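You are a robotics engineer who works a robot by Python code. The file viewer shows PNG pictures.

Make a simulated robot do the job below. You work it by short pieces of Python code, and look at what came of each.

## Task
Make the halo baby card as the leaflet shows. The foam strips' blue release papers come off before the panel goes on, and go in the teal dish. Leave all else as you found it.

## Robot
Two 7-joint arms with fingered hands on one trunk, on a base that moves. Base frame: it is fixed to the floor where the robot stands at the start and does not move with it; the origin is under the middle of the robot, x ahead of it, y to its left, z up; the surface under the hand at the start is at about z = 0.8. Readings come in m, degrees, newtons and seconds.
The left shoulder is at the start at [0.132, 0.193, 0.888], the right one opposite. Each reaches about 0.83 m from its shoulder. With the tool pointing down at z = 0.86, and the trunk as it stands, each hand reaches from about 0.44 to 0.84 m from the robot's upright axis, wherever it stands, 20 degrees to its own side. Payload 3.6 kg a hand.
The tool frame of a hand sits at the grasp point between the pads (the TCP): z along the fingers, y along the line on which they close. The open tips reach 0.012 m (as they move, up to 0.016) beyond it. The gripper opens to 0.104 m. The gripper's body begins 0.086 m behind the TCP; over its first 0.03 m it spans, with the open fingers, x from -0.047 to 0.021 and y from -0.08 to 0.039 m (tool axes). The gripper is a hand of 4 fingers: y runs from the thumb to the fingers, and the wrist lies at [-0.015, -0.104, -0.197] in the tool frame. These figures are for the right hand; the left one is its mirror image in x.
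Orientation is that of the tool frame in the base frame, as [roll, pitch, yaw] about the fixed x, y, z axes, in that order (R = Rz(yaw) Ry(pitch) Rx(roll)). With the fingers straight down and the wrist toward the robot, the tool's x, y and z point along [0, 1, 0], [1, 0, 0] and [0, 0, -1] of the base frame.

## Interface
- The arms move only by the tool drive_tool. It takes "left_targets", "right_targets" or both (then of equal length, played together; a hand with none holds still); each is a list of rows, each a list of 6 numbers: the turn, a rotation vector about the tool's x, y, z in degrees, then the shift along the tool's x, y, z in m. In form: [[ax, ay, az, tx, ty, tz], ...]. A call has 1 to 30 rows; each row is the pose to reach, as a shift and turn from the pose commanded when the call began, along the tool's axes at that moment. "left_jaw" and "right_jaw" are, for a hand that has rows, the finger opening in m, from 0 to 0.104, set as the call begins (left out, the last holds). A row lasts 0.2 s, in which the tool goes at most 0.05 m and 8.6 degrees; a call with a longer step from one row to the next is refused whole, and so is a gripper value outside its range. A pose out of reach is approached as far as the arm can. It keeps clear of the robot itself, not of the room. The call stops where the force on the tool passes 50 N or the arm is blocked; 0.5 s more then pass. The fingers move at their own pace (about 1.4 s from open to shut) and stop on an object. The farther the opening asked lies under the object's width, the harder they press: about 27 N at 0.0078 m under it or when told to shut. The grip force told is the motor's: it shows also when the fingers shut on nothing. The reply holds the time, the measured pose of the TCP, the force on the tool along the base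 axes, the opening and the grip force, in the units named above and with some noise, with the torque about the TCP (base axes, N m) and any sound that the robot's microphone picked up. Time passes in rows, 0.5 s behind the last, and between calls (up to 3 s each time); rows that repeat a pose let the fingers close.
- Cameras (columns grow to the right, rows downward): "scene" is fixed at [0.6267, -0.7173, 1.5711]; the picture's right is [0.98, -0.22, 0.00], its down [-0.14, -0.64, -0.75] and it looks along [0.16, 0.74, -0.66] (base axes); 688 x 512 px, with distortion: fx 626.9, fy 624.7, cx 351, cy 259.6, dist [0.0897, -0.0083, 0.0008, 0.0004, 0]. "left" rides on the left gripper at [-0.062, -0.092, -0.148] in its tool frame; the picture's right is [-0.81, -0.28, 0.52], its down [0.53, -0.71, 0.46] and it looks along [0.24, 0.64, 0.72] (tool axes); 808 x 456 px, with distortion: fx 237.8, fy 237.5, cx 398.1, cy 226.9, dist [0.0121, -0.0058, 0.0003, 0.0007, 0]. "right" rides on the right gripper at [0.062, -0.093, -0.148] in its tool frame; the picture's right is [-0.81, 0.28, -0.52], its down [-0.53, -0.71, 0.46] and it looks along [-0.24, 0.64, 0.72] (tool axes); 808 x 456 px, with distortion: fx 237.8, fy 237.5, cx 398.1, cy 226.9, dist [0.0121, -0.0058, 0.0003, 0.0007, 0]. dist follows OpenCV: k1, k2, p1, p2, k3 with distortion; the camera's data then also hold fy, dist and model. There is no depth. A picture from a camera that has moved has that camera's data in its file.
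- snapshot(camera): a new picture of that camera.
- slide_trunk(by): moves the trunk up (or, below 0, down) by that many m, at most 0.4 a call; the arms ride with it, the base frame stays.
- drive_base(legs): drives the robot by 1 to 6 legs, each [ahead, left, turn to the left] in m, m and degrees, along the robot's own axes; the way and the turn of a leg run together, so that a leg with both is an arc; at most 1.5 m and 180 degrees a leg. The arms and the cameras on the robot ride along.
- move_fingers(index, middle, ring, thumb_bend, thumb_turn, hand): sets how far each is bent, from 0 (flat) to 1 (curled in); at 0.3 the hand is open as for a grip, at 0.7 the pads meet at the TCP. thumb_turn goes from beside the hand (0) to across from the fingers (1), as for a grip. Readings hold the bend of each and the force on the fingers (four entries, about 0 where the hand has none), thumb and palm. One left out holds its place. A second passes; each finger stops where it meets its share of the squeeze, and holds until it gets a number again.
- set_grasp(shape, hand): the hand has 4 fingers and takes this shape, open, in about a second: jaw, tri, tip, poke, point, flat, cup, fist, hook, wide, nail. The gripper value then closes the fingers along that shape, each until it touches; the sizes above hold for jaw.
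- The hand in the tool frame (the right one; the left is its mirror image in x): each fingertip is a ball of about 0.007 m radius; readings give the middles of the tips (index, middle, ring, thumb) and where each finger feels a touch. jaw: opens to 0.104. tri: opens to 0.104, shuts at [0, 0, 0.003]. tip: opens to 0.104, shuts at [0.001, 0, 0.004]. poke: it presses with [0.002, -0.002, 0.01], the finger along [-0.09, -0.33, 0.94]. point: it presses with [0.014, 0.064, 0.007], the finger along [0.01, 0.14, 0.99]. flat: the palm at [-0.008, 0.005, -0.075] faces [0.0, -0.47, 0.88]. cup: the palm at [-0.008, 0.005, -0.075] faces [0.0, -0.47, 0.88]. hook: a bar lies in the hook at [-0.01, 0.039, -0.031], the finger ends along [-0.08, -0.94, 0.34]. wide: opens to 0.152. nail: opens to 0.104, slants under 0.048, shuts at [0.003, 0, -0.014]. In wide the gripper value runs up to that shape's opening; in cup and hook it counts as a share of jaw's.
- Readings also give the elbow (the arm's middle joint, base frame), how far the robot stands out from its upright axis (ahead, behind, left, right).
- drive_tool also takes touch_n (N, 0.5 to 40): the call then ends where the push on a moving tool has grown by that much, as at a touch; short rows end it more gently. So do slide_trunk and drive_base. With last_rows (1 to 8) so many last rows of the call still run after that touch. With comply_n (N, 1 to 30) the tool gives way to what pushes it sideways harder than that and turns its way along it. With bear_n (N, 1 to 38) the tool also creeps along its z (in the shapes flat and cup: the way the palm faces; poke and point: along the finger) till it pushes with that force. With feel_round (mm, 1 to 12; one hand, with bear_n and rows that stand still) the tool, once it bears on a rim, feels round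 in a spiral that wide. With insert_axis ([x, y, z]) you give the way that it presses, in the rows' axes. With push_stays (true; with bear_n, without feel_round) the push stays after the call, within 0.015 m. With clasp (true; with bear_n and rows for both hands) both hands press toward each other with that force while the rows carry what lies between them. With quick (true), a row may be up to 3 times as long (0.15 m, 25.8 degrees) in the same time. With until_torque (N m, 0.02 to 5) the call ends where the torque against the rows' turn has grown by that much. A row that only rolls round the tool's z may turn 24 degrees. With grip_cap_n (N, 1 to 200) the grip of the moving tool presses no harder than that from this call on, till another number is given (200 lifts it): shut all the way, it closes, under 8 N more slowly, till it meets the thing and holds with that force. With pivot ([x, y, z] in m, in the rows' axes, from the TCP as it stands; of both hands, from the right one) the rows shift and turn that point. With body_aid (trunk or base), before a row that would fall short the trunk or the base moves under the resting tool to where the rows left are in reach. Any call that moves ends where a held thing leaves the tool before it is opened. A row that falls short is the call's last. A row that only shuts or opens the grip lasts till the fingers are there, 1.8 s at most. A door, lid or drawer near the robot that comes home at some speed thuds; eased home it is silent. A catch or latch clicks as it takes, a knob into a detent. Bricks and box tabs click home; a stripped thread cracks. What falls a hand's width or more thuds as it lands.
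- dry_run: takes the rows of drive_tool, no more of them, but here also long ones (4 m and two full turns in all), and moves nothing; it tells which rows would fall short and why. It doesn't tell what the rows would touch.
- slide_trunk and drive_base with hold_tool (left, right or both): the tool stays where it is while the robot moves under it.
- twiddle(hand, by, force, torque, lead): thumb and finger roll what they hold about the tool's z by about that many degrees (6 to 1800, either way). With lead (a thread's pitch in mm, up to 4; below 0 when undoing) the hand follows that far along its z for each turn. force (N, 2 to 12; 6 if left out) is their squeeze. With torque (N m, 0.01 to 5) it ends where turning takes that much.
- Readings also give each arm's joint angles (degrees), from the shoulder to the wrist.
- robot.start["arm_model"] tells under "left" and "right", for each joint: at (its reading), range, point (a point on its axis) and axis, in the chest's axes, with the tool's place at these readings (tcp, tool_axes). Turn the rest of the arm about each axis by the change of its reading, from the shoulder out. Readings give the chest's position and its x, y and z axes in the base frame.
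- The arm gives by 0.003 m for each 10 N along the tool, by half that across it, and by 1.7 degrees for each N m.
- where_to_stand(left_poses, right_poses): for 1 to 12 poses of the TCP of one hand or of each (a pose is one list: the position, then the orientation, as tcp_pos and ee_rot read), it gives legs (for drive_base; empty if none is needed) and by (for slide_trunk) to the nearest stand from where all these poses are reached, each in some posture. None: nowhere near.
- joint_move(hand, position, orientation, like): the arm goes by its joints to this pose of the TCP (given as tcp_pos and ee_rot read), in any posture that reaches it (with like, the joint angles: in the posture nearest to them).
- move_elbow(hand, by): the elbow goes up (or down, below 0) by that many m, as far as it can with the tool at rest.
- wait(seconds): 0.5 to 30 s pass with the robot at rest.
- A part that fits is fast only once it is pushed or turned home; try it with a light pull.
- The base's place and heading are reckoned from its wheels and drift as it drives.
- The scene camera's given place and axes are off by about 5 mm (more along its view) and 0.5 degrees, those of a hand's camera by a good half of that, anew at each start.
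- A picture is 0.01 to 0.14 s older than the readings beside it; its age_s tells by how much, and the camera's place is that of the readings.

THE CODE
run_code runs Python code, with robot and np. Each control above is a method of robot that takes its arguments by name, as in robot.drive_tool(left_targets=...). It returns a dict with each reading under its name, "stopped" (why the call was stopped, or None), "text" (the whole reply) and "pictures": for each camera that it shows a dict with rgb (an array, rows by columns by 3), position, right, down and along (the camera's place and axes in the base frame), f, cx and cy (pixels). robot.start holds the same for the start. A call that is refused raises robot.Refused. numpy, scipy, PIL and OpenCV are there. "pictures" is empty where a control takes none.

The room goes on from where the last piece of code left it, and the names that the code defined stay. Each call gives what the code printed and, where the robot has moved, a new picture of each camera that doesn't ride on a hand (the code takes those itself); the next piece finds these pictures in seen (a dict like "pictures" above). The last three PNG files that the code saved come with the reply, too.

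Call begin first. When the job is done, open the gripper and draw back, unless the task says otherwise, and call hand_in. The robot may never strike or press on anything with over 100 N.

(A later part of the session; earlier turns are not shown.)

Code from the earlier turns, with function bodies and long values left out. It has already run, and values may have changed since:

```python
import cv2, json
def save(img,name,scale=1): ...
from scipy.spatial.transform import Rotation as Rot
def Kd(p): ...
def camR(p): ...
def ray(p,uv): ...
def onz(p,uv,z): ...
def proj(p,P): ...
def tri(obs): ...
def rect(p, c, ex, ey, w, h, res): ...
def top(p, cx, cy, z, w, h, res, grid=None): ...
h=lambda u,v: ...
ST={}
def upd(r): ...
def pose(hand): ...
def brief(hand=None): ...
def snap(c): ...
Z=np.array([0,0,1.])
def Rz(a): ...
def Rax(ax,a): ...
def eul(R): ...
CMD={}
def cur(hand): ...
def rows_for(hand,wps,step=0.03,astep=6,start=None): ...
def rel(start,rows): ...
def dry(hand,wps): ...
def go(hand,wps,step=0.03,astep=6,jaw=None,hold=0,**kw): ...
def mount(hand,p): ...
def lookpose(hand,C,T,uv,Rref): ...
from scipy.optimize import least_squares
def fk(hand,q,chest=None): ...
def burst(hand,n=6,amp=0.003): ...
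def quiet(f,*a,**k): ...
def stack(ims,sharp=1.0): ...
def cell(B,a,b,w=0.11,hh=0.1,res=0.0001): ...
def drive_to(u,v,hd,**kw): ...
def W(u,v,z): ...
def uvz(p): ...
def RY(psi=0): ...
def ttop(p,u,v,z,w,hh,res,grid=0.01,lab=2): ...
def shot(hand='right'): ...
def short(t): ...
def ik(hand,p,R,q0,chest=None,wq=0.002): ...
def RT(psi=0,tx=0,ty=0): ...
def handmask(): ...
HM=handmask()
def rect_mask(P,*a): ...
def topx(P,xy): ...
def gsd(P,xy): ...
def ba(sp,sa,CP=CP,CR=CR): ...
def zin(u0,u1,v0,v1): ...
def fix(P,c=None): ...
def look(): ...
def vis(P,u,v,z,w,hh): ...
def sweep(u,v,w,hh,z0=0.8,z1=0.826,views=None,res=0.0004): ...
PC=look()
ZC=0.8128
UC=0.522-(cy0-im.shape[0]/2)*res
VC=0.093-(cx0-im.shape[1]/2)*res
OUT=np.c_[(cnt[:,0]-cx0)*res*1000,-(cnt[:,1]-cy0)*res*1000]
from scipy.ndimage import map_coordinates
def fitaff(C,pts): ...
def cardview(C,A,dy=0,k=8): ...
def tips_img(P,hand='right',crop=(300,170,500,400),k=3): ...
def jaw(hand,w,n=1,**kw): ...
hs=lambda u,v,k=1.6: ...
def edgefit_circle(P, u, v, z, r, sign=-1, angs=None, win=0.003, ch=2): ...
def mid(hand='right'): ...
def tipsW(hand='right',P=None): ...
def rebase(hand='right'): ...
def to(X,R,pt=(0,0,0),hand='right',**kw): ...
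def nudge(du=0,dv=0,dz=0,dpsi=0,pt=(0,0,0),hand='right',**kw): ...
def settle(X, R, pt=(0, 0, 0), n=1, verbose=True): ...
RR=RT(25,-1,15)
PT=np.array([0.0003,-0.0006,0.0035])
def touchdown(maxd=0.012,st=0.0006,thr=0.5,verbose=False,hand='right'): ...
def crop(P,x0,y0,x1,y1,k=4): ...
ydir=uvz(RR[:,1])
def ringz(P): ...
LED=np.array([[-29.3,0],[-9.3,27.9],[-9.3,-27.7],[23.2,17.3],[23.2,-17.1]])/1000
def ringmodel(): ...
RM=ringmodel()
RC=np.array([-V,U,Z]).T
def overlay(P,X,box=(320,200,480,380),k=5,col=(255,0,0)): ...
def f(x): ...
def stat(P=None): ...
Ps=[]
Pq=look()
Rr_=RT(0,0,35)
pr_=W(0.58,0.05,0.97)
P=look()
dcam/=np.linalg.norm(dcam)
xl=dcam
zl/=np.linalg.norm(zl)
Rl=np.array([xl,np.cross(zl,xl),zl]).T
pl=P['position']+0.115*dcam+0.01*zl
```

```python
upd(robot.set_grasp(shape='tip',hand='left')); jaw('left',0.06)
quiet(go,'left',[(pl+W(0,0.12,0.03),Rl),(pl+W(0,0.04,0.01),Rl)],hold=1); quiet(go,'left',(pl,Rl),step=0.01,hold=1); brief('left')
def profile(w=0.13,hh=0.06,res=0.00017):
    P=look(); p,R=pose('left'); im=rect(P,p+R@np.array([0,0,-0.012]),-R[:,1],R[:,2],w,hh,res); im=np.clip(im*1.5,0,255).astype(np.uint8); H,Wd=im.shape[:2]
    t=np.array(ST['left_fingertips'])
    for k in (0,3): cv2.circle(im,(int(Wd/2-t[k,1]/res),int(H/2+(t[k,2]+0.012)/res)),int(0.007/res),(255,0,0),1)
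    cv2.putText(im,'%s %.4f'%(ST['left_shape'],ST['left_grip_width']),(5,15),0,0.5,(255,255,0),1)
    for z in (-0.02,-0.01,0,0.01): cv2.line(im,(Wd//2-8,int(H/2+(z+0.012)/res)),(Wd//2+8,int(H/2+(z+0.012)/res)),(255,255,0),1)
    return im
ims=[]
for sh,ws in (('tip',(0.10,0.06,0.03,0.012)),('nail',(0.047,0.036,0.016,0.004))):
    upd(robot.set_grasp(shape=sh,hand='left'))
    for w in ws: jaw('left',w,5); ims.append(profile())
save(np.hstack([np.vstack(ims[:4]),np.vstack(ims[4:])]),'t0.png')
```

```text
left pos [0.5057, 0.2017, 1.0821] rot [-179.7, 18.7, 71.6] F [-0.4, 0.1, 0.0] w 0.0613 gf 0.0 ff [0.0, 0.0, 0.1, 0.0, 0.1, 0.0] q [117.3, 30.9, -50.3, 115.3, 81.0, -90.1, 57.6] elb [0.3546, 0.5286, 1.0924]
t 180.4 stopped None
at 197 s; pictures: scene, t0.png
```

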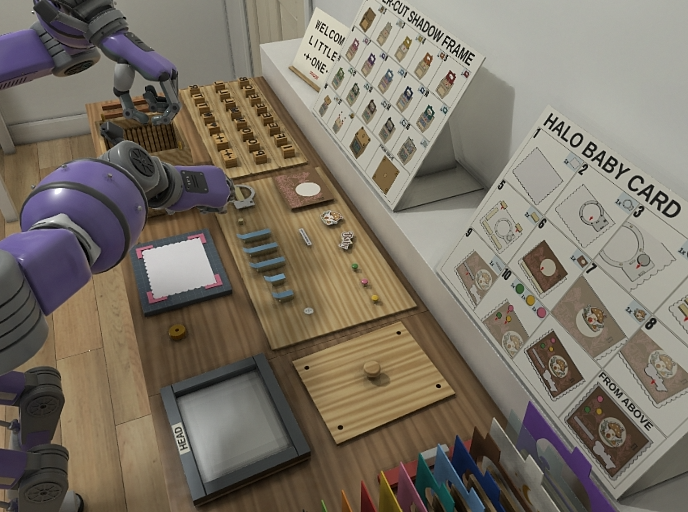

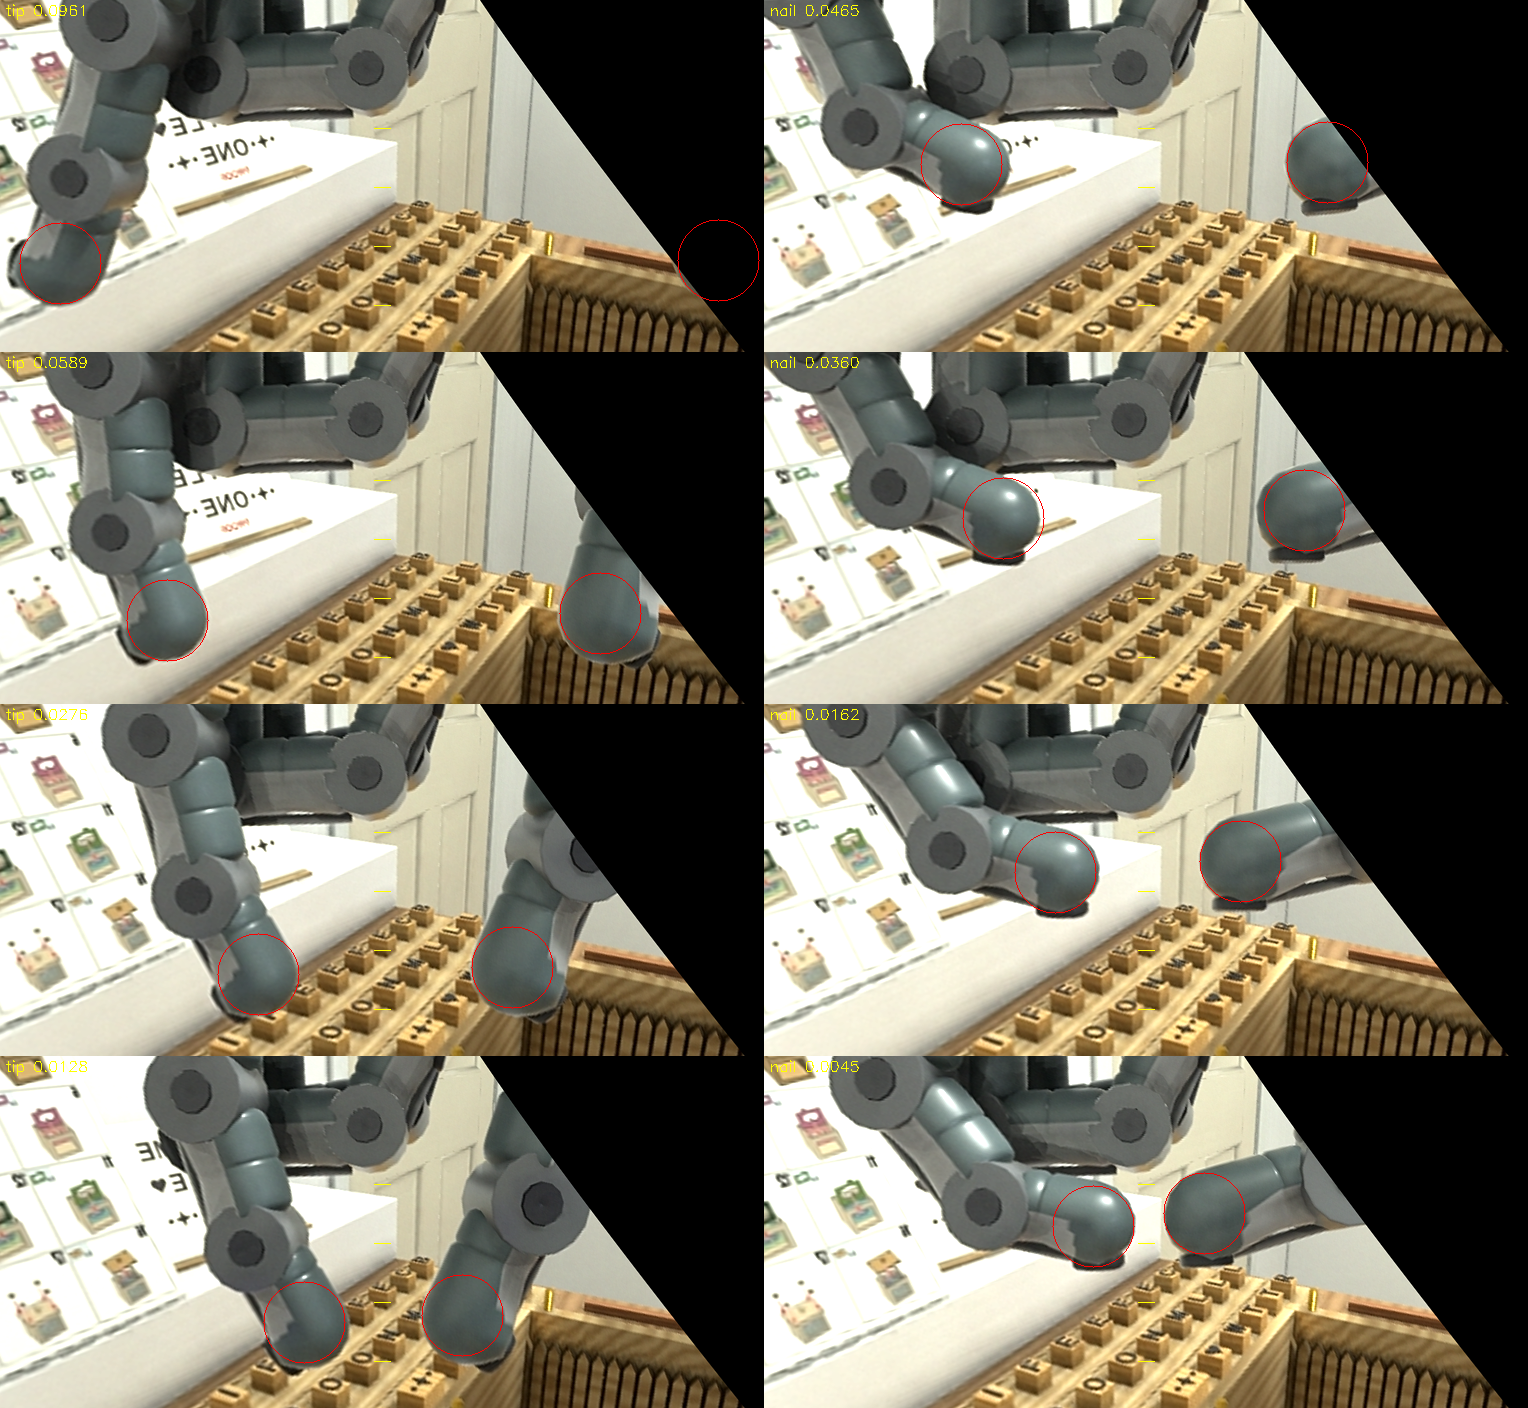

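```python
LPARK=(W(0.55,0.50,1.12),RY(0))
quiet(go,'left',[(pl+W(0,0.12,0.03),Rl),LPARK],hold=1)
RING=np.array([0.6829,0.2699])
quiet(go,'right',[(W(0.64,0.12,0.92),RR)]); to(W(0.68,0.20,0.88),RR,PT); jaw('right',0.079,2); to(W(*RING,0.85),RR,PT); settle(W(*RING,0.83),RR,PT); to(W(*RING,0.8155),RR,PT,step=0.007)
Pa=look(); print(tipsW(P=Pa))
nudge(du=-0.007*ydir[0],dv=-0.007*ydir[1],step=0.004)
def barrel(P):
    c=edgefit_circle(P,*RING,0.816,0.0326,angs=np.arange(50,170,3),win=0.004); return c[:3]
for i in range(8):
    nudge(du=-0.0007*ydir[0],dv=-0.0007*ydir[1],hold=2); P=look(); c=barrel(P)
    print(round(7+0.7*(i+1),1),ST['right_finger forces'],c,np.linalg.norm(tipsW(P=P)[0][:2]-c[:2]).round(4))
    if ST['right_finger forces'][0]>0.8 or c[0]<0.6818: break
save(np.hstack([ttop(Q,0.685,0.265,0.816,0.11,0.09,0.00015) for Q in (Pa,P)]),'t1.png')
```

```text
off [-0.3994 -0.4881 21.4868] 0.27
[[0.7255 0.29   0.8162]
 [0.6421 0.2501 0.8146]]
7.7 [0.0, 0.1, 0.1, 0.0, 0.1, 0.1] [0.6832 0.2704 0.0328] 0.0389
8.4 [0.0, 0.1, 0.0, 0.0, 0.1, 0.0] [0.6838 0.27   0.0333] 0.0376
9.1 [0.0, 0.1, 0.0, 0.0, 2.2, 0.1] [0.6828 0.2699 0.033 ] 0.0372
9.8 [0.0, 0.0, 0.0, 0.0, 1.9, 0.0] [0.6815 0.2691 0.033 ] 0.0378
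at 212 s; pictures: scene, t1.png
```

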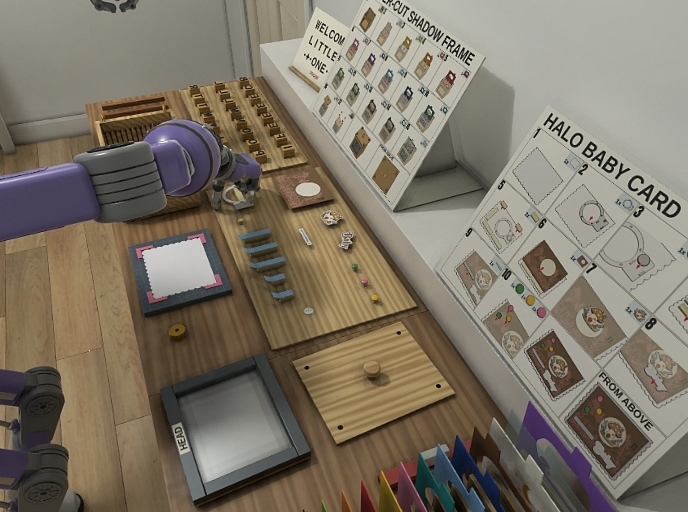

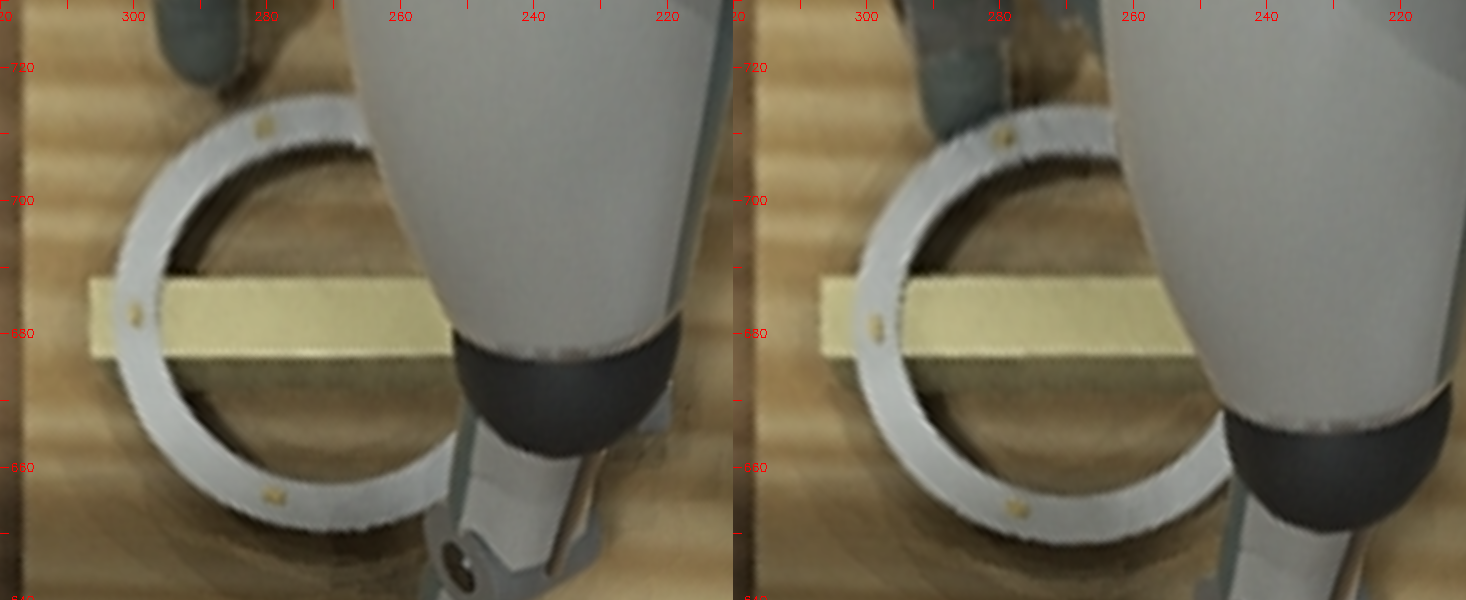

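```python
nudge(dz=0.0015); RING=np.array([0.6813,0.2690]); RR=RT(25,-1.4,15)
settle(W(*RING,0.8165),RR,PT); P=look(); c=barrel(P); print(c,tipsW(P=P))
jaw('right',0.057,8,grip_cap_n=1.5); P1=look(); stat(P1); Ps=[P1]
nudge(dz=0.006,step=0.003,hold=2); P=look(); stat(P); Ps.append(P)
for i in range(2):
    upd(robot.wait(seconds=2)); P=look(); stat(P); Ps.append(P)
save(np.hstack([crop(Q,335,205,465,370,3) for Q in Ps]),'t0.png')
```

```text
off [-8.0299 -3.4941  0.2443] 0.37
[0.6818 0.2685 0.0327] [[0.7245 0.2884 0.8159]
 [0.6406 0.249  0.8148]]
w 0.0595 ff [1.4, 0.0, 0.1, 0.0, 1.4, 0.0] F [0.12, 0.03, 0.09] touch [[-0.0015, 0.0313, 0.0042], [0.0009, -0.0334, 0.0035]] [0.6828 0.2678 0.8148]
w 0.0595 ff [1.3, 0.0, 0.0, 0.1, 1.5, 0.0] F [-0.11, -0.21, -0.06] touch [[-0.0008, 0.031, 0.0039], [0.0012, -0.0333, 0.0028]] [0.6821 0.2669 0.8214]
w 0.0595 ff [1.4, 0.0, 0.0, 0.1, 1.4, 0.1] F [-0.2, 0.12, 0.1] touch [[-0.0009, 0.0311, 0.004], [0.0005, -0.033, 0.0026]] [0.682  0.2671 0.8213]
w 0.0595 ff [1.4, 0.0, 0.0, 0.0, 1.5, 0.0] F [0.12, 0.04, -0.26] touch [[-0.0011, 0.031, 0.0039], [0.0008, -0.0335, 0.0028]] [0.682  0.2671 0.8213]
at 220 s; pictures: scene, t0.png
```

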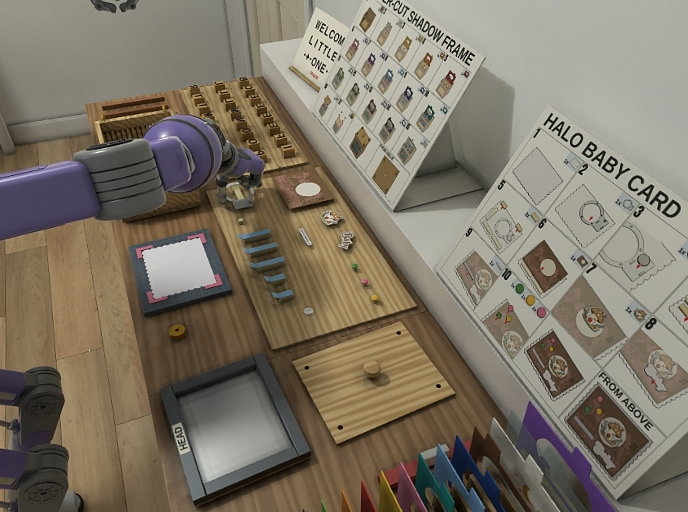

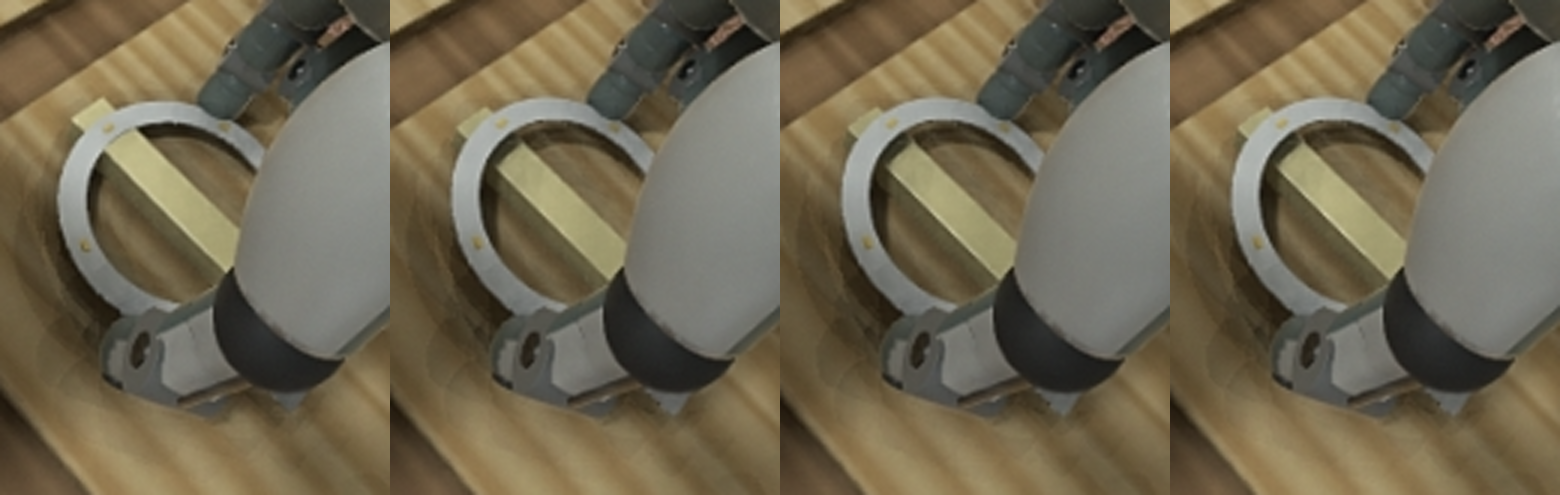

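```python
def ring_edges():
    a=np.radians(np.arange(38,323,3)); d=np.c_[np.cos(a),np.sin(a)]; E=[np.c_[d*0.0326,d]]
    a=np.radians(np.arange(0,360,3)); d=np.c_[np.cos(a),np.sin(a)]; E.append(np.c_[d*0.0257,-d])
    t=np.linspace(0.12,0.88,14)[:,None]; c=np.array([[.027,.019],[.051,.019],[.051,-.019],[.027,-.019]]); ns=[(0,1),(1,0),(0,-1)]
    for k in range(3): E.append(np.c_[c[k]+(c[k+1]-c[k])*t,np.tile(ns[k],(14,1))])
    return np.vstack(E)
RE=ring_edges()
def fitpose(P,E,c,R,feat,mask=None,dof=(1,1,1,1,1,1),wins=(0.003,0.0015,0.001),thr=2.0,prior=None):
    # E: x,y,nx,ny (outward normal); feat: image, larger inside the part
    c=np.array(c,float); dof=np.array(dof,bool)
    for win in wins:
        t=np.arange(-win,win+1e-6,0.0001); obs=[]
        for e in E:
            q=np.c_[e[:2]+t[:,None]*e[2:],np.zeros(len(t))]@R.T+c; uv=proj(P,q)
            if uv.min()<2 or uv[:,0].max()>805 or uv[:,1].max()>453: continue
            if mask is not None and mask[uv[:,1].round().astype(int),uv[:,0].round().astype(int)].any(): continue
            s=map_coordinates(feat,uv.T[::-1],order=1); g=-np.gradient(cv2.GaussianBlur(s[None].astype(np.float32),(0,0),3)[0]); k=np.argmax(g)
            if g[k]>thr and 0<k<len(t)-1: obs.append((e,ray(P,uv[k])[1]))
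        Eo=np.array([o[0] for o in obs]); Dv=np.array([o[1] for o in obs]); o0=np.array(P['position'])
        def f(y):
            x=np.zeros(6); x[dof]=y; cc=c+x[:3]; RRn=Rot.from_rotvec(x[3:]).as_matrix()@R
            X=o0+Dv*(((cc-o0)@RRn[:,2])/(Dv@RRn[:,2]))[:,None]; L=((X-cc)@RRn)[:,:2]
            r=((L-Eo[:,:2])*Eo[:,2:]).sum(1)*1000
            return np.r_[r,prior(cc,RRn)] if prior else r
        s=least_squares(f,np.zeros(dof.sum()),loss='cauchy',f_scale=0.2,x_scale=np.array([.001]*3+[.02]*3)[dof])
        x=np.zeros(6); x[dof]=s.x; c=c+x[:3]; R=Rot.from_rotvec(x[3:]).as_matrix()@R
    return c,R,len(obs),float(np.median(np.abs(s.fun)))
def desc(c,R):
    e=Rot.from_matrix(RC.T@R).as_euler('xyz',degrees=True); return 'uvz %s tilt(x,y) %.1f %.1f yaw %.1f'%(uvz(c),e[0],e[1],e[2])
def polymask(*polys):
    m=np.zeros((456,808),np.uint8)
    for p in polys: cv2.fillPoly(m,[np.array(p,np.int32)],1)
    return m
MR=polymask([(397,240),(410,200),(470,200),(470,300),(450,325),(440,332),(425,336),(410,350),(365,350),(365,308),(395,302),(408,290),(412,270),(418,252),(408,247)])
def ringfit(P,c=None,R=None,mask=MR):
    f=P['rgb'].astype(np.float32); f=f[...,2]
    if c is None: c=P['tcpb']+P['tcp'][1]@PT; R=RC
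    return fitpose(P,RE,c,R,f,mask,wins=(0.003,0.002,0.001),thr=1.5)
for Q in Ps[:2]:
    c,R,n,e=ringfit(Q); print(desc(c,R),n,e)
Ps=[]
for i in range(2):
    nudge(dz=0.005,step=0.0025,hold=2); P=look(); stat(P); Ps.append(P); c,R,n,e=ringfit(P,P['tcpb']+P['tcp'][1]@PT,R); print(desc(c,R),n,e)
save(overlay(P,c+RM@R.T),'t0.png')
```

```text
uvz [0.6826 0.2685 0.8165] tilt(x,y) -0.4 0.8 yaw -0.3 117 0.09889147634415492
uvz [0.6815 0.2674 0.8232] tilt(x,y) -3.5 6.6 yaw -0.7 120 0.09589995061491702
w 0.0595 ff [1.4, 0.0, 0.0, 0.0, 1.4, 0.1] F [-0.3, -0.37, 0.14] touch [[-0.0005, 0.031, 0.0041], [0.0009, -0.0328, 0.0026]] [0.6826 0.2668 0.8264]
uvz [0.6816 0.2672 0.828 ] tilt(x,y) -3.4 6.7 yaw -0.6 120 0.09936979740018685
w 0.0595 ff [1.4, 0.0, 0.0, 0.1, 1.4, 0.1] F [0.12, 0.24, -0.25] touch [[-0.001, 0.0306, 0.0036], [0.0007, -0.0333, 0.0028]] [0.6822 0.268  0.8319]
uvz [0.6813 0.2688 0.8334] tilt(x,y) -3.6 7.1 yaw -0.6 120 0.08851836779246539
at 222 s; pictures: scene, t0.png
```

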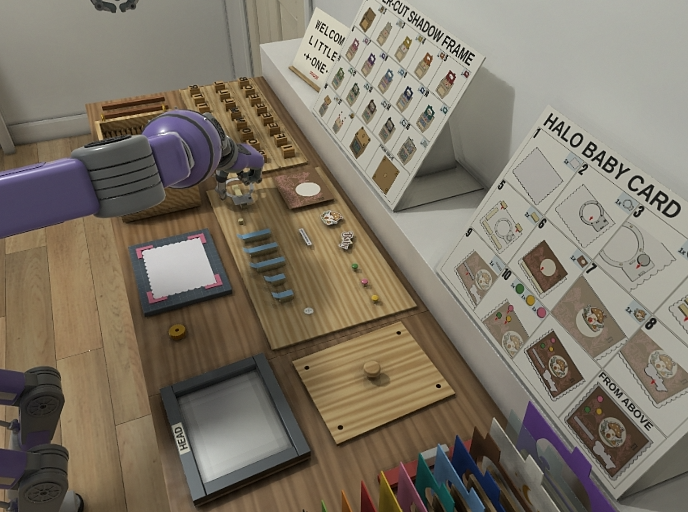

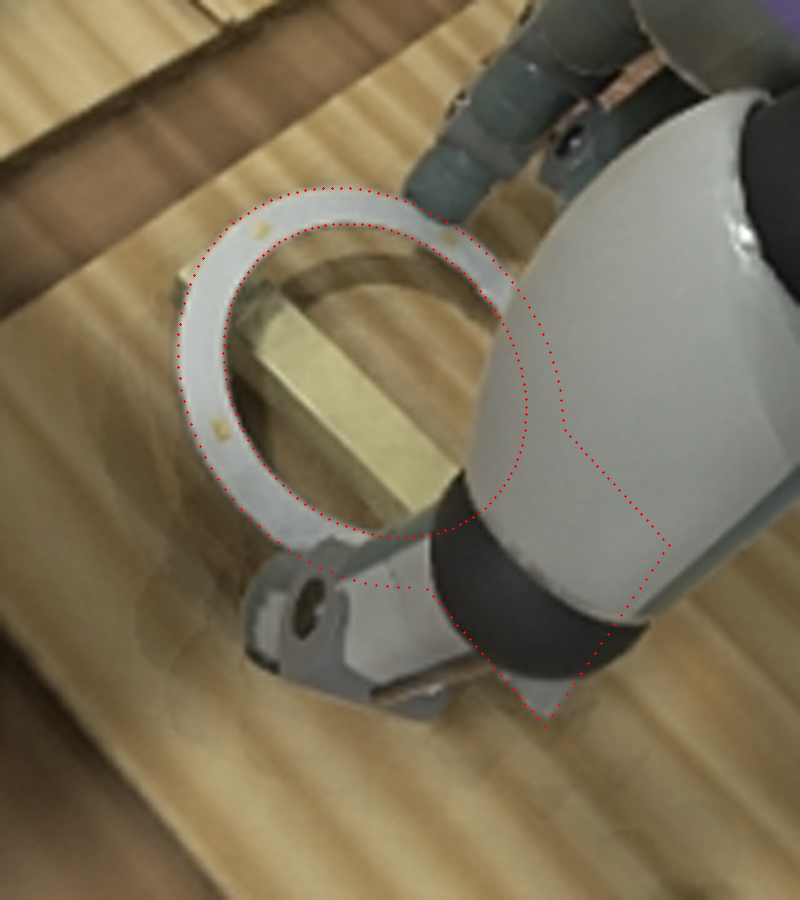

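```python
from scipy.ndimage import gaussian_filter1d
Os=gaussian_filter1d(OUT,4,axis=0,mode='wrap'); Tg=np.gradient(Os,axis=0); Tg/=np.linalg.norm(Tg,axis=1,keepdims=True); Nn=np.c_[Tg[:,1],-Tg[:,0]]
if (Nn*Os).sum()<0: Nn=-Nn
CE=np.c_[Os/1000,Nn][::8]
CARD=W(UC,VC,ZC)
def cardfit(P,mask=None,E=None):
    f=P['rgb'][...,1].astype(np.float32)
    return fitpose(P,CE if E is None else E,CARD,RC,f,(HM>0) if mask is None else mask,dof=(1,1,1,0,0,1),wins=(0.003,0.0015,0.001),thr=2)
c,R,n,e=cardfit(PC); print(desc(c,R),n,e)
def cxy(x,y,z=ZC): return W(UC+y/1000,VC-x/1000,z)
nudge(dz=0.02,step=0.005); to(W(0.62,0.13,0.85),RR,PT,step=0.012); to(cxy(10.3,9,0.832),RR,PT,step=0.012,hold=2)
P=look(); stat(P); cr,Rr,n,e=ringfit(P,P['tcpb']+P['tcp'][1]@PT,R=Rot.from_rotvec(RR[:,1]*0.12).as_matrix()@RC); print(desc(cr,Rr),n,e)
MH=polymask([(340,230),(400,200),(470,150),(808,150),(808,456),(595,456),(555,360),(490,310),(440,350),(365,355),(340,300)])
cc,Rc,n,e=cardfit(P,MH); print(desc(cc,Rc),n,e)
save(overlay(P,np.vstack([cr+RM@Rr.T,cc+np.c_[CE[:,:2],np.zeros(len(CE))]@Rc.T]),box=(230,170,500,456),k=4),'t0.png')
```

```text
uvz [0.5219 0.0925 0.8132] tilt(x,y) 0.0 0.0 yaw -0.1 307 0.10009670246132425
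w 0.0595 ff [1.5, 0.0, 0.0, 0.0, 1.5, 0.0] F [-0.49, 0.34, -0.18] touch [[-0.0017, 0.0313, 0.0037], [0.0005, -0.0334, 0.0033]] [0.5309 0.0822 0.8317]
uvz [0.5087 0.0788 0.925 ] tilt(x,y) 36.0 -58.7 yaw -26.1 29 0.2322466563626744
uvz [0.5224 0.092  0.814 ] tilt(x,y) 0.0 0.0 yaw -0.1 192 0.10534945958435701
at 228 s; pictures: scene, t0.png
```

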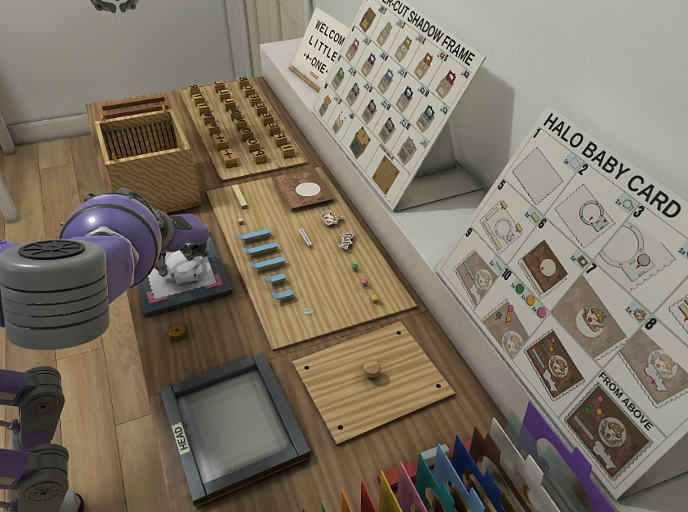

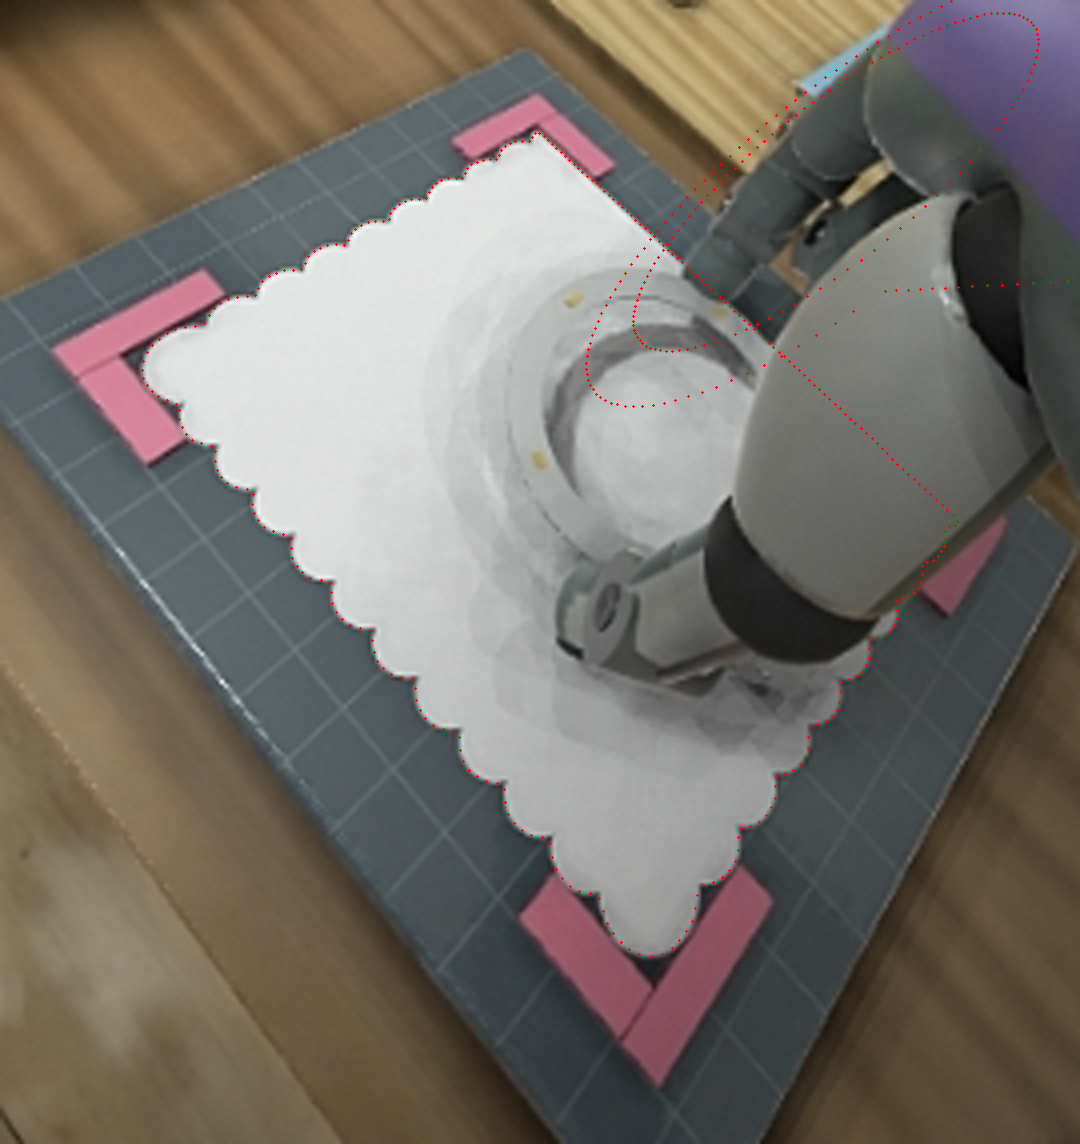

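```python
Pref=Ps[-1]; c_,R_,n,e=ringfit(Pref,Pref['tcpb']+Pref['tcp'][1]@PT,R=Rot.from_rotvec(RR[:,1]*0.12).as_matrix()@RC)
rT=(Pref['tcp'][1].T@(c_-Pref['tcpb']),Pref['tcp'][1].T@R_)
LED3=np.c_[LED,np.full(5,0.0005)]
def blob(P,uv,r=4,kind='yellow'):
    im=P['rgb'].astype(np.float32); f=(im[...,0]+im[...,1])/2-im[...,2]
    for it in range(2):
        x0,y0=int(round(uv[0])),int(round(uv[1])); w=f[y0-r:y0+r+1,x0-r:x0+r+1]; w=np.clip(w-np.median(w)-0.35*(w.max()-np.median(w)),0,None)
        yy,xx=np.mgrid[-r:r+1,-r:r+1]; uv=(x0+(w*xx).sum()/w.sum(),y0+(w*yy).sum()/w.sum())
    return np.array(uv)
def ringLED(P,idx=(0,2,1)):
    Rt=P['tcp'][1]; c0=P['tcpb']+Rt@rT[0]; R0=Rt@rT[1]; uv=np.array([blob(P,q) for q in proj(P,c0+LED3[list(idx)]@R0.T)])
    def f(x): return np.r_[(proj(P,c0+x[:3]+LED3[list(idx)]@(Rot.from_rotvec(x[3:]).as_matrix()@R0).T)-uv).ravel()/0.3,x[:3]/0.0004,(Rt.T@x[3:])*np.array([1/0.01,1/0.2,1/0.01])]
    s=least_squares(f,np.zeros(6)); return c0+s.x[:3],Rot.from_rotvec(s.x[3:]).as_matrix()@R0,s.cost
def incard(c,R,cc,Rc):
    L=Rc.T@(c-cc)*1000; e=Rot.from_matrix(Rc.T@R).as_euler('xyz',degrees=True); return np.r_[L,e]
cr,Rr,co=ringLED(P); L=incard(cr,Rr,cc,Rc); print(L,co)
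RR3=RT(25.5,-1.4,10); 
X=cur('right')[0]+RR@PT+W((9-L[1])/1000,-(10.3-L[0])/1000,-0.005); to(X,RR3,PT,step=0.003,astep=1.5,hold=2)
P=look(); cc,Rc,n,e=cardfit(P,MH); cr,Rr,co=ringLED(P); L=incard(cr,Rr,cc,Rc); print(L,co,'lowest',(((cr+RM@Rr.T)-cc)@Rc[:,2]).min()); stat(P)
save(overlay(P,cr+RM@Rr.T),'t0.png')
```

```text
[ 9.7937  8.4654 18.7771 -5.244  10.4576 -0.8413] 5.254313876253859
[10.4472  9.0801 14.6646 -3.4671  6.4595 -0.2636] 2.464975478052938 lowest 0.007785324075074705
w 0.0595 ff [1.5, 0.1, 0.0, 0.1, 1.4, 0.0] F [0.05, -0.16, 0.1] touch [[-0.0008, 0.0317, 0.0044], [0.0006, -0.0326, 0.0028]] [0.5309 0.0809 0.8274]
at 230 s; pictures: scene, t0.png
```

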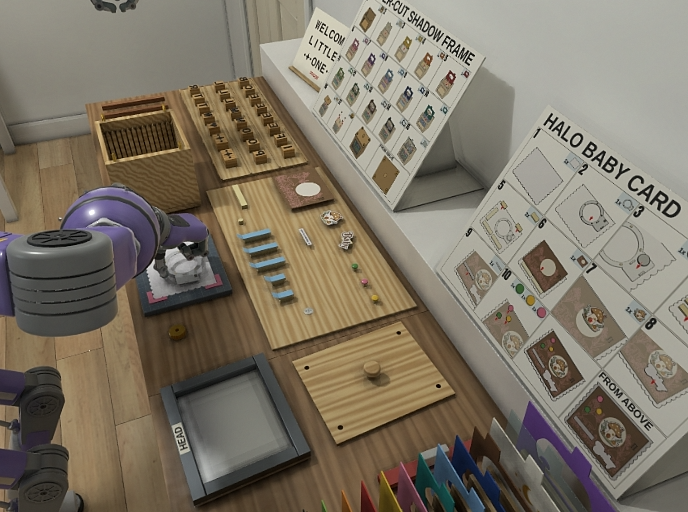

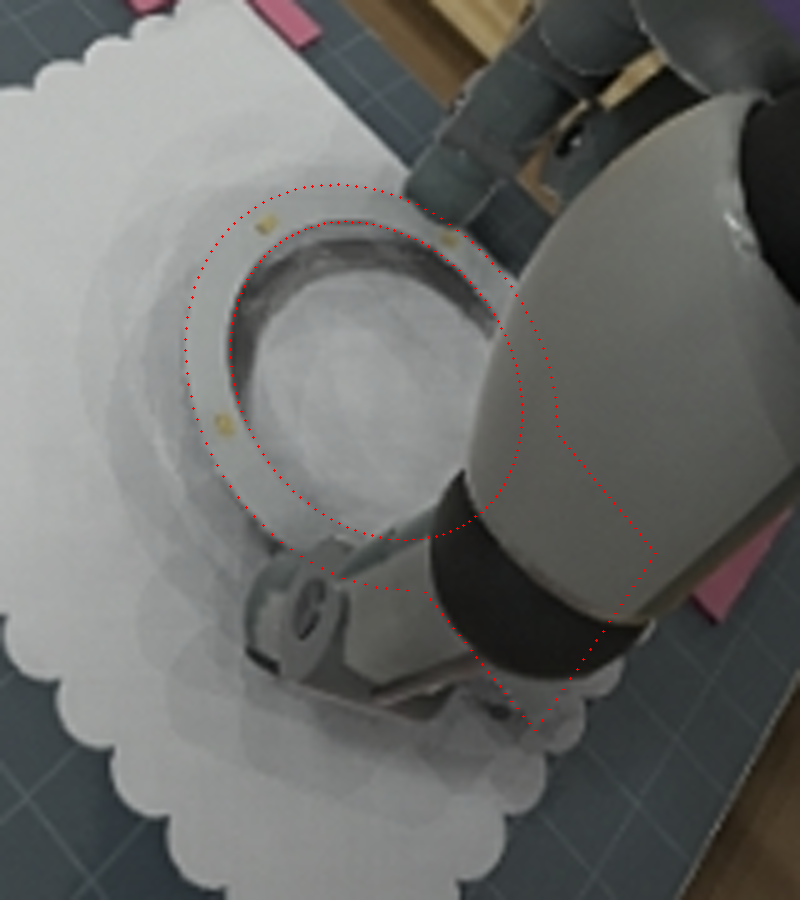

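```python
nudge(dz=-0.0045,step=0.0015,hold=2)
for i in range(4):
    P=look(); cc,Rc,n,e=cardfit(P,MH); cr,Rr,co=ringLED(P); L=incard(cr,Rr,cc,Rc); stat(P); print(L)
    ff=ST['right_finger forces']
    if L[2]<9.6 or max(ff)>2.0: break
    nudge(dz=-0.0006,hold=2)
jaw('right',0.078,3); nudge(dz=0.03,step=0.01)
def view_card(k=0):
    to(W(0.555,0.0,0.87),RY(0)); return look()
def cardimg(P,z=0.001,k=7,box=(-78,78,-60,60),mask=None,gain=1.0):
    cc,Rc,n,e=cardfit(P,mask); x0,x1,y0,y1=box
    c=cc+Rc@np.array([(x0+x1)/2000,(y0+y1)/2000,z]); im=rect(P,c,Rc[:,0],-Rc[:,1],(x1-x0)/1000,(y1-y0)/1000,0.001/k); im=np.clip(im*gain,0,255).astype(np.uint8)
    for x in range(int(np.ceil(x0/10))*10,x1,10):
        cv2.putText(im,str(x),(int((x-x0)*k)-10,12),0,0.4,(255,0,0),1)
        for y in range(int(np.ceil(y0/10))*10,y1,10): cv2.drawMarker(im,(int((x-x0)*k),int((y1-y)*k)),(255,0,0),cv2.MARKER_CROSS,5,1)
    for y in range(int(np.ceil(y0/10))*10,y1,10): cv2.putText(im,str(y),(2,int((y1-y)*k)+4),0,0.4,(255,0,0),1)
    return im
P=view_card(); save(cardimg(P),'t0.png')
def ring_on_card(P,idx=(0,1,2,3,4)):
    cc,Rc,n,e=cardfit(P); L3=np.c_[LED,np.full(5,0.002)][list(idx)]; c0=cc+Rc@np.array([.0103,.009,0])
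    q=np.array([onz(P,blob(P,u_),cc[2]+0.002) for u_ in proj(P,c0+L3@Rc.T)]); q=((q-cc)@Rc)[:,:2]
    def f(x): return (L3[:,:2]@Rz(x[2])[:2,:2].T+x[:2]/1000-q).ravel()*1000
    s=least_squares(f,[10,9,0.]); return s.x,np.abs(s.fun).max()
print(ring_on_card(P))
```

```text
w 0.0595 ff [1.4, 0.0, 0.1, 0.0, 1.4, 0.0] F [0.05, 0.12, -0.34] touch [[-0.0009, 0.0312, 0.0041], [0.0011, -0.033, 0.0033]] [0.5318 0.0811 0.8232]
[10.6708  9.8601 11.0026 -3.529   6.7653 -0.2542]
w 0.0595 ff [1.4, 0.0, 0.0, 0.0, 1.4, 0.0] F [0.77, -0.24, -0.25] touch [[-0.0013, 0.0322, 0.0039], [0.0018, -0.033, 0.0032]] [0.5324 0.0808 0.8218]
[10.7448  9.9034  9.9403 -3.5555  6.6847 -0.2752]
w 0.0595 ff [1.5, 0.0, 0.0, 0.0, 1.4, 0.0] F [-0.19, -0.27, 0.16] touch [[-0.0013, 0.0311, 0.0039], [0.0014, -0.0337, 0.0025]] [0.5322 0.0808 0.8217]
[10.7015  9.8371  9.992  -3.5942  6.7164 -0.2134]
w 0.0595 ff [1.4, 0.1, 0.0, 0.1, 2.1, 0.1] F [0.36, -0.11, 0.84] touch [[-0.0008, 0.0311, 0.0051], [-0.001, -0.0362, 0.0066]] [0.5312 0.0811 0.8214]
[10.6916  9.7044  9.1576 -3.9967  7.4518 -0.3147]
(array([9.8384, 9.4898, 0.394 ]), np.float64(0.3392017968010703))
at 237 s; pictures: scene, t0.png
```

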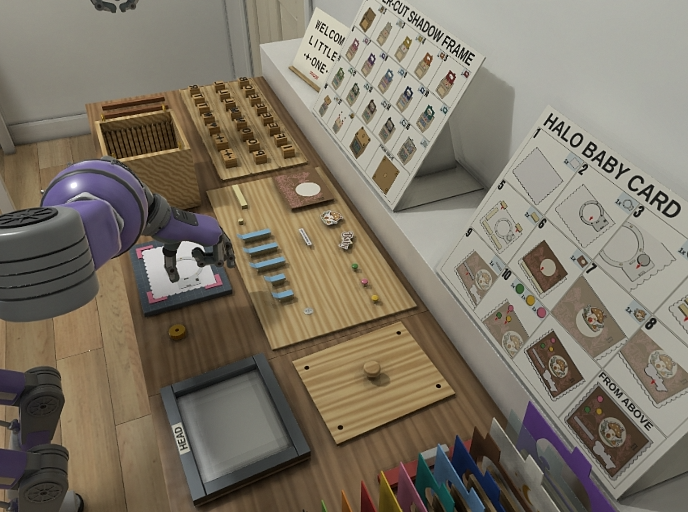

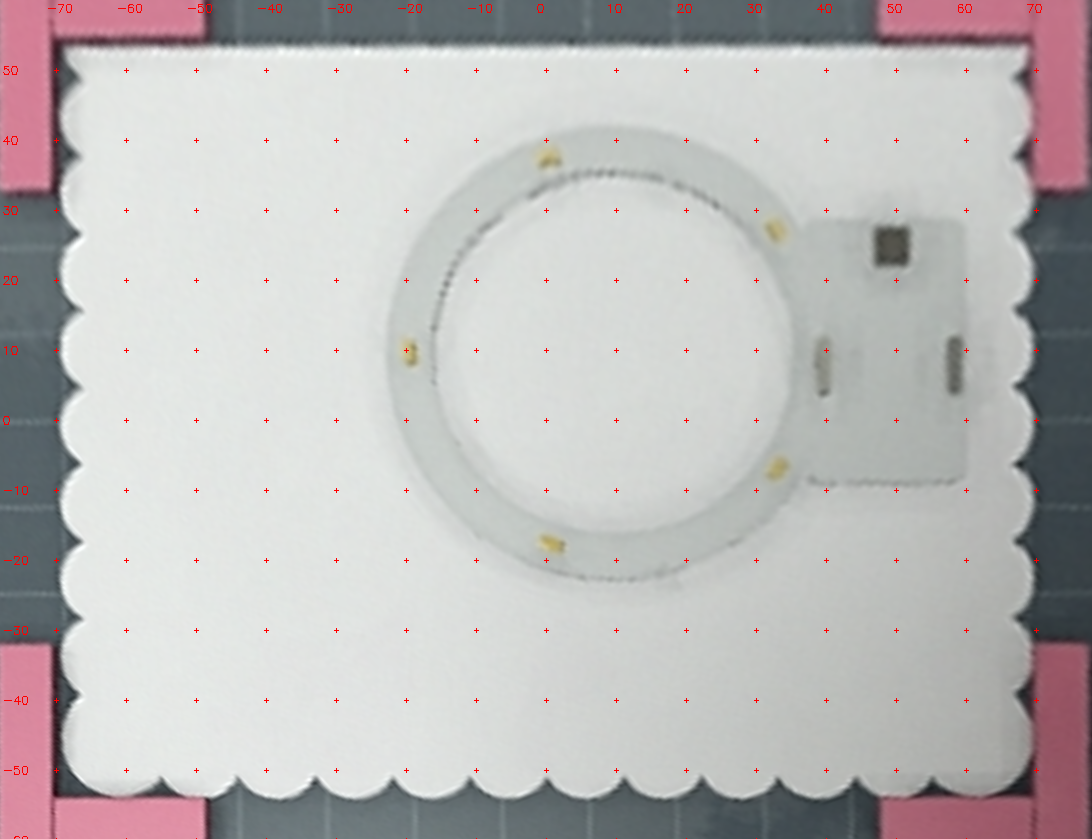

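```python
upd(robot.set_grasp(shape='poke',hand='right')); print(ST['right_fingertips'],ST['right_bend'],ST['right_grip_width'])
PK=np.array(ST['right_fingertips'][0]); RP=RT(0,12,0); print(uvz(RP@np.array([-0.09,-0.33,0.94])))
def press(x,y,ztop,F=6,R=None,pt=None,hand='right',appr=0.004,verbose=True,up=0.012,dwell=3):
    R=RP if R is None else R; pt=PK if pt is None else pt
    to(cxy(x,y,ztop+0.008+up),R,pt,hand,step=0.03); 
    if hand=='right':
        P=look(); CMD['right']=(P['tcpb'],P['tcp'][1])
    to(cxy(x,y,ztop+0.008+appr),R,pt,hand,step=0.008)
    for i in range(30):
        f=max(ST[hand+'_finger forces'])
        if f>=F: break
        nudge(dz=-(0.001 if f<0.4 else min(0.001,max(0.0004,(F-f)*0.0003))),hand=hand)
        if uvz(cur(hand)[0]+R@pt)[2]<ztop+0.001: print('deep'); break
    p,Rm=cur(hand); quiet(go,hand,(p,Rm),hold=dwell-1); t=ST.get(hand+'_touch'); pm,Rm=pose(hand)
    tw=[np.round((uvz(pm+Rm@np.array(a))-[UC,VC,0])[[1,0,2]]*[-1000,1000,1000],1) for a in t if a]
    if verbose: print('press',(x,y),'ff',ST[hand+'_finger forces'],'F',ST[hand+'_mean force'],'touch',tw,'cmd z',round(uvz(p+R@pt)[2],4))
    if up: nudge(dz=up,hand=hand)
press(47,-3,ZC+0.001,F=6)
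P=look(); save(crop(P,280,180,500,400,4),'t0.png')
```

```text
[[0.0022, 0.0038, 0.0039], [-0.0087, -0.0031, -0.0458], [-0.0251, -0.0067, -0.0494], [0.0102, 0.0, -0.0384]] [0.69, 0.92, 0.92, 1.0, 0.95] 0.0001
[-0.5182 -0.09   -0.8508]
press (47, -3) ff [6.4, 0.0, 0.2, 0.0, 0.0, 0.0] F [-0.26, -0.68, 6.37] touch [array([ 43.4,  -6. , 812.5])] cmd z 0.8188
at 246 s; pictures: scene, t0.png
```

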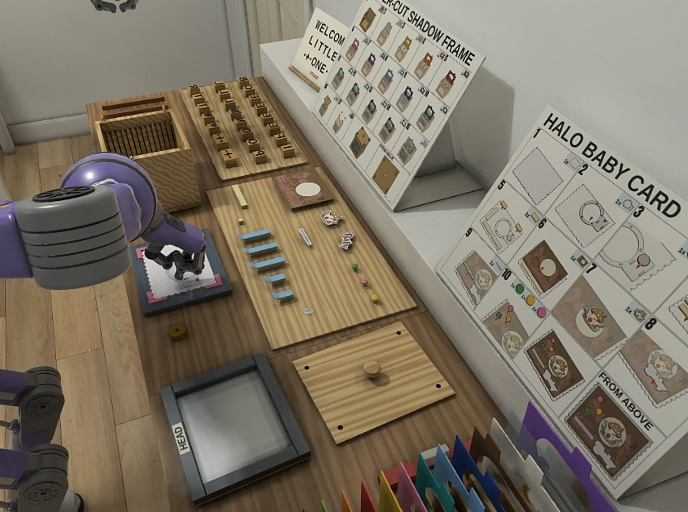

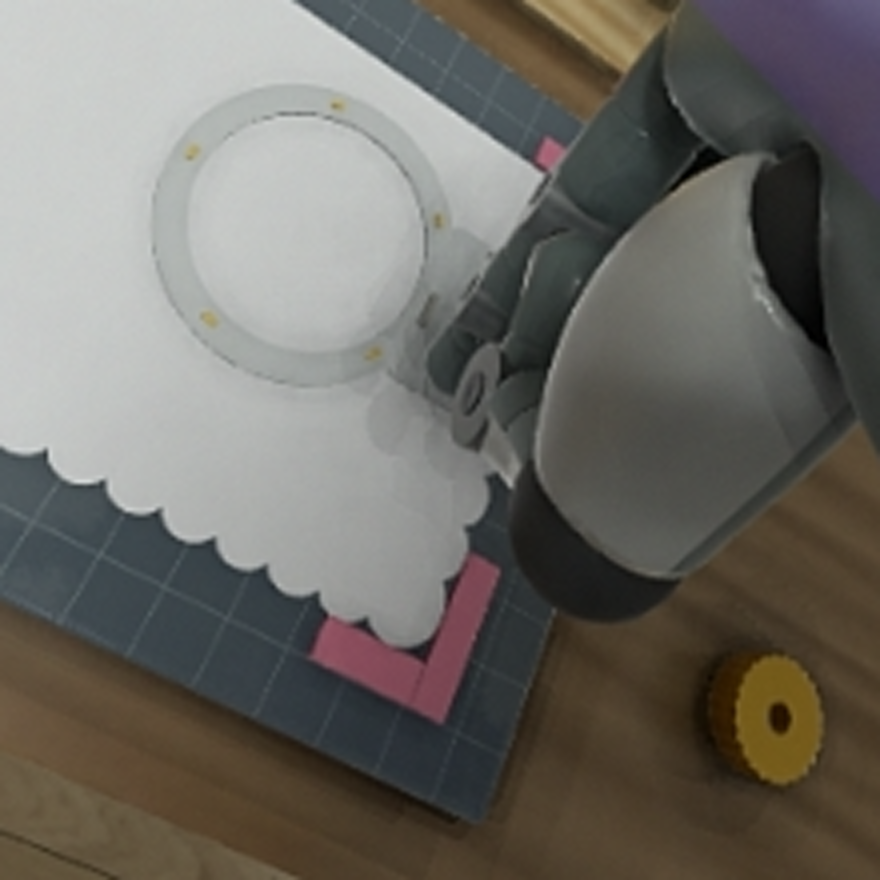

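```python
RP=RT(0,-18,0)
press(9.8+29*np.cos(np.radians(144)),9.5+29*np.sin(np.radians(144)),ZC+0.001,F=6)
press(9.8+29*np.cos(np.radians(288)),9.5+29*np.sin(np.radians(288)),ZC+0.001,F=6)
press(49,0,ZC+0.001,F=6,up=0)
nudge(dz=0.0012); print(ST['right_finger forces'])
for i in range(3):
    nudge(dv=-0.0007,hold=3); print(ST['right_finger forces'],uvz(ST['right_mean force']))
nudge(dz=0.02); P=view_card(); print(ring_on_card(P))
```

```text
press (np.float64(-13.661492836873471), np.float64(26.545772316481724)) ff [6.4, 0.0, 0.0, 0.0, 0.0, 0.0] F [-0.48, -0.14, 6.47] touch [array([-13.9,  28. , 813.5])] cmd z 0.8176
press (np.float64(18.761492836873472), np.float64(-18.080638972559456)) ff [6.8, 0.0, 0.1, 0.0, 0.1, 0.1] F [0.4, 0.65, 6.74] touch [array([ 21.5, -15.5, 813.5])] cmd z 0.8186
press (49, 0) ff [6.0, 0.1, 0.0, 0.0, 0.0, 0.0] F [-1.3, -0.14, 5.46] touch [array([ 48.1,   2.6, 812.7])] cmd z 0.818
[2.6, 0.1, 0.0, 0.0, 0.0, 0.0]
[0.7, 0.1, 0.1, 0.0, 0.0, 0.0] [-0.0951  0.1492  0.49  ]
[1.8, 0.0, 0.0, 0.0, 0.1, 0.0] [-0.4128  0.755   2.72  ]
[3.0, 0.0, 0.0, 0.1, 0.0, 0.1] [0.2793 0.8744 2.89  ]
(array([9.836 , 9.501 , 0.3748]), np.float64(0.33583858392816773))
at 275 s; pictures: scene
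```

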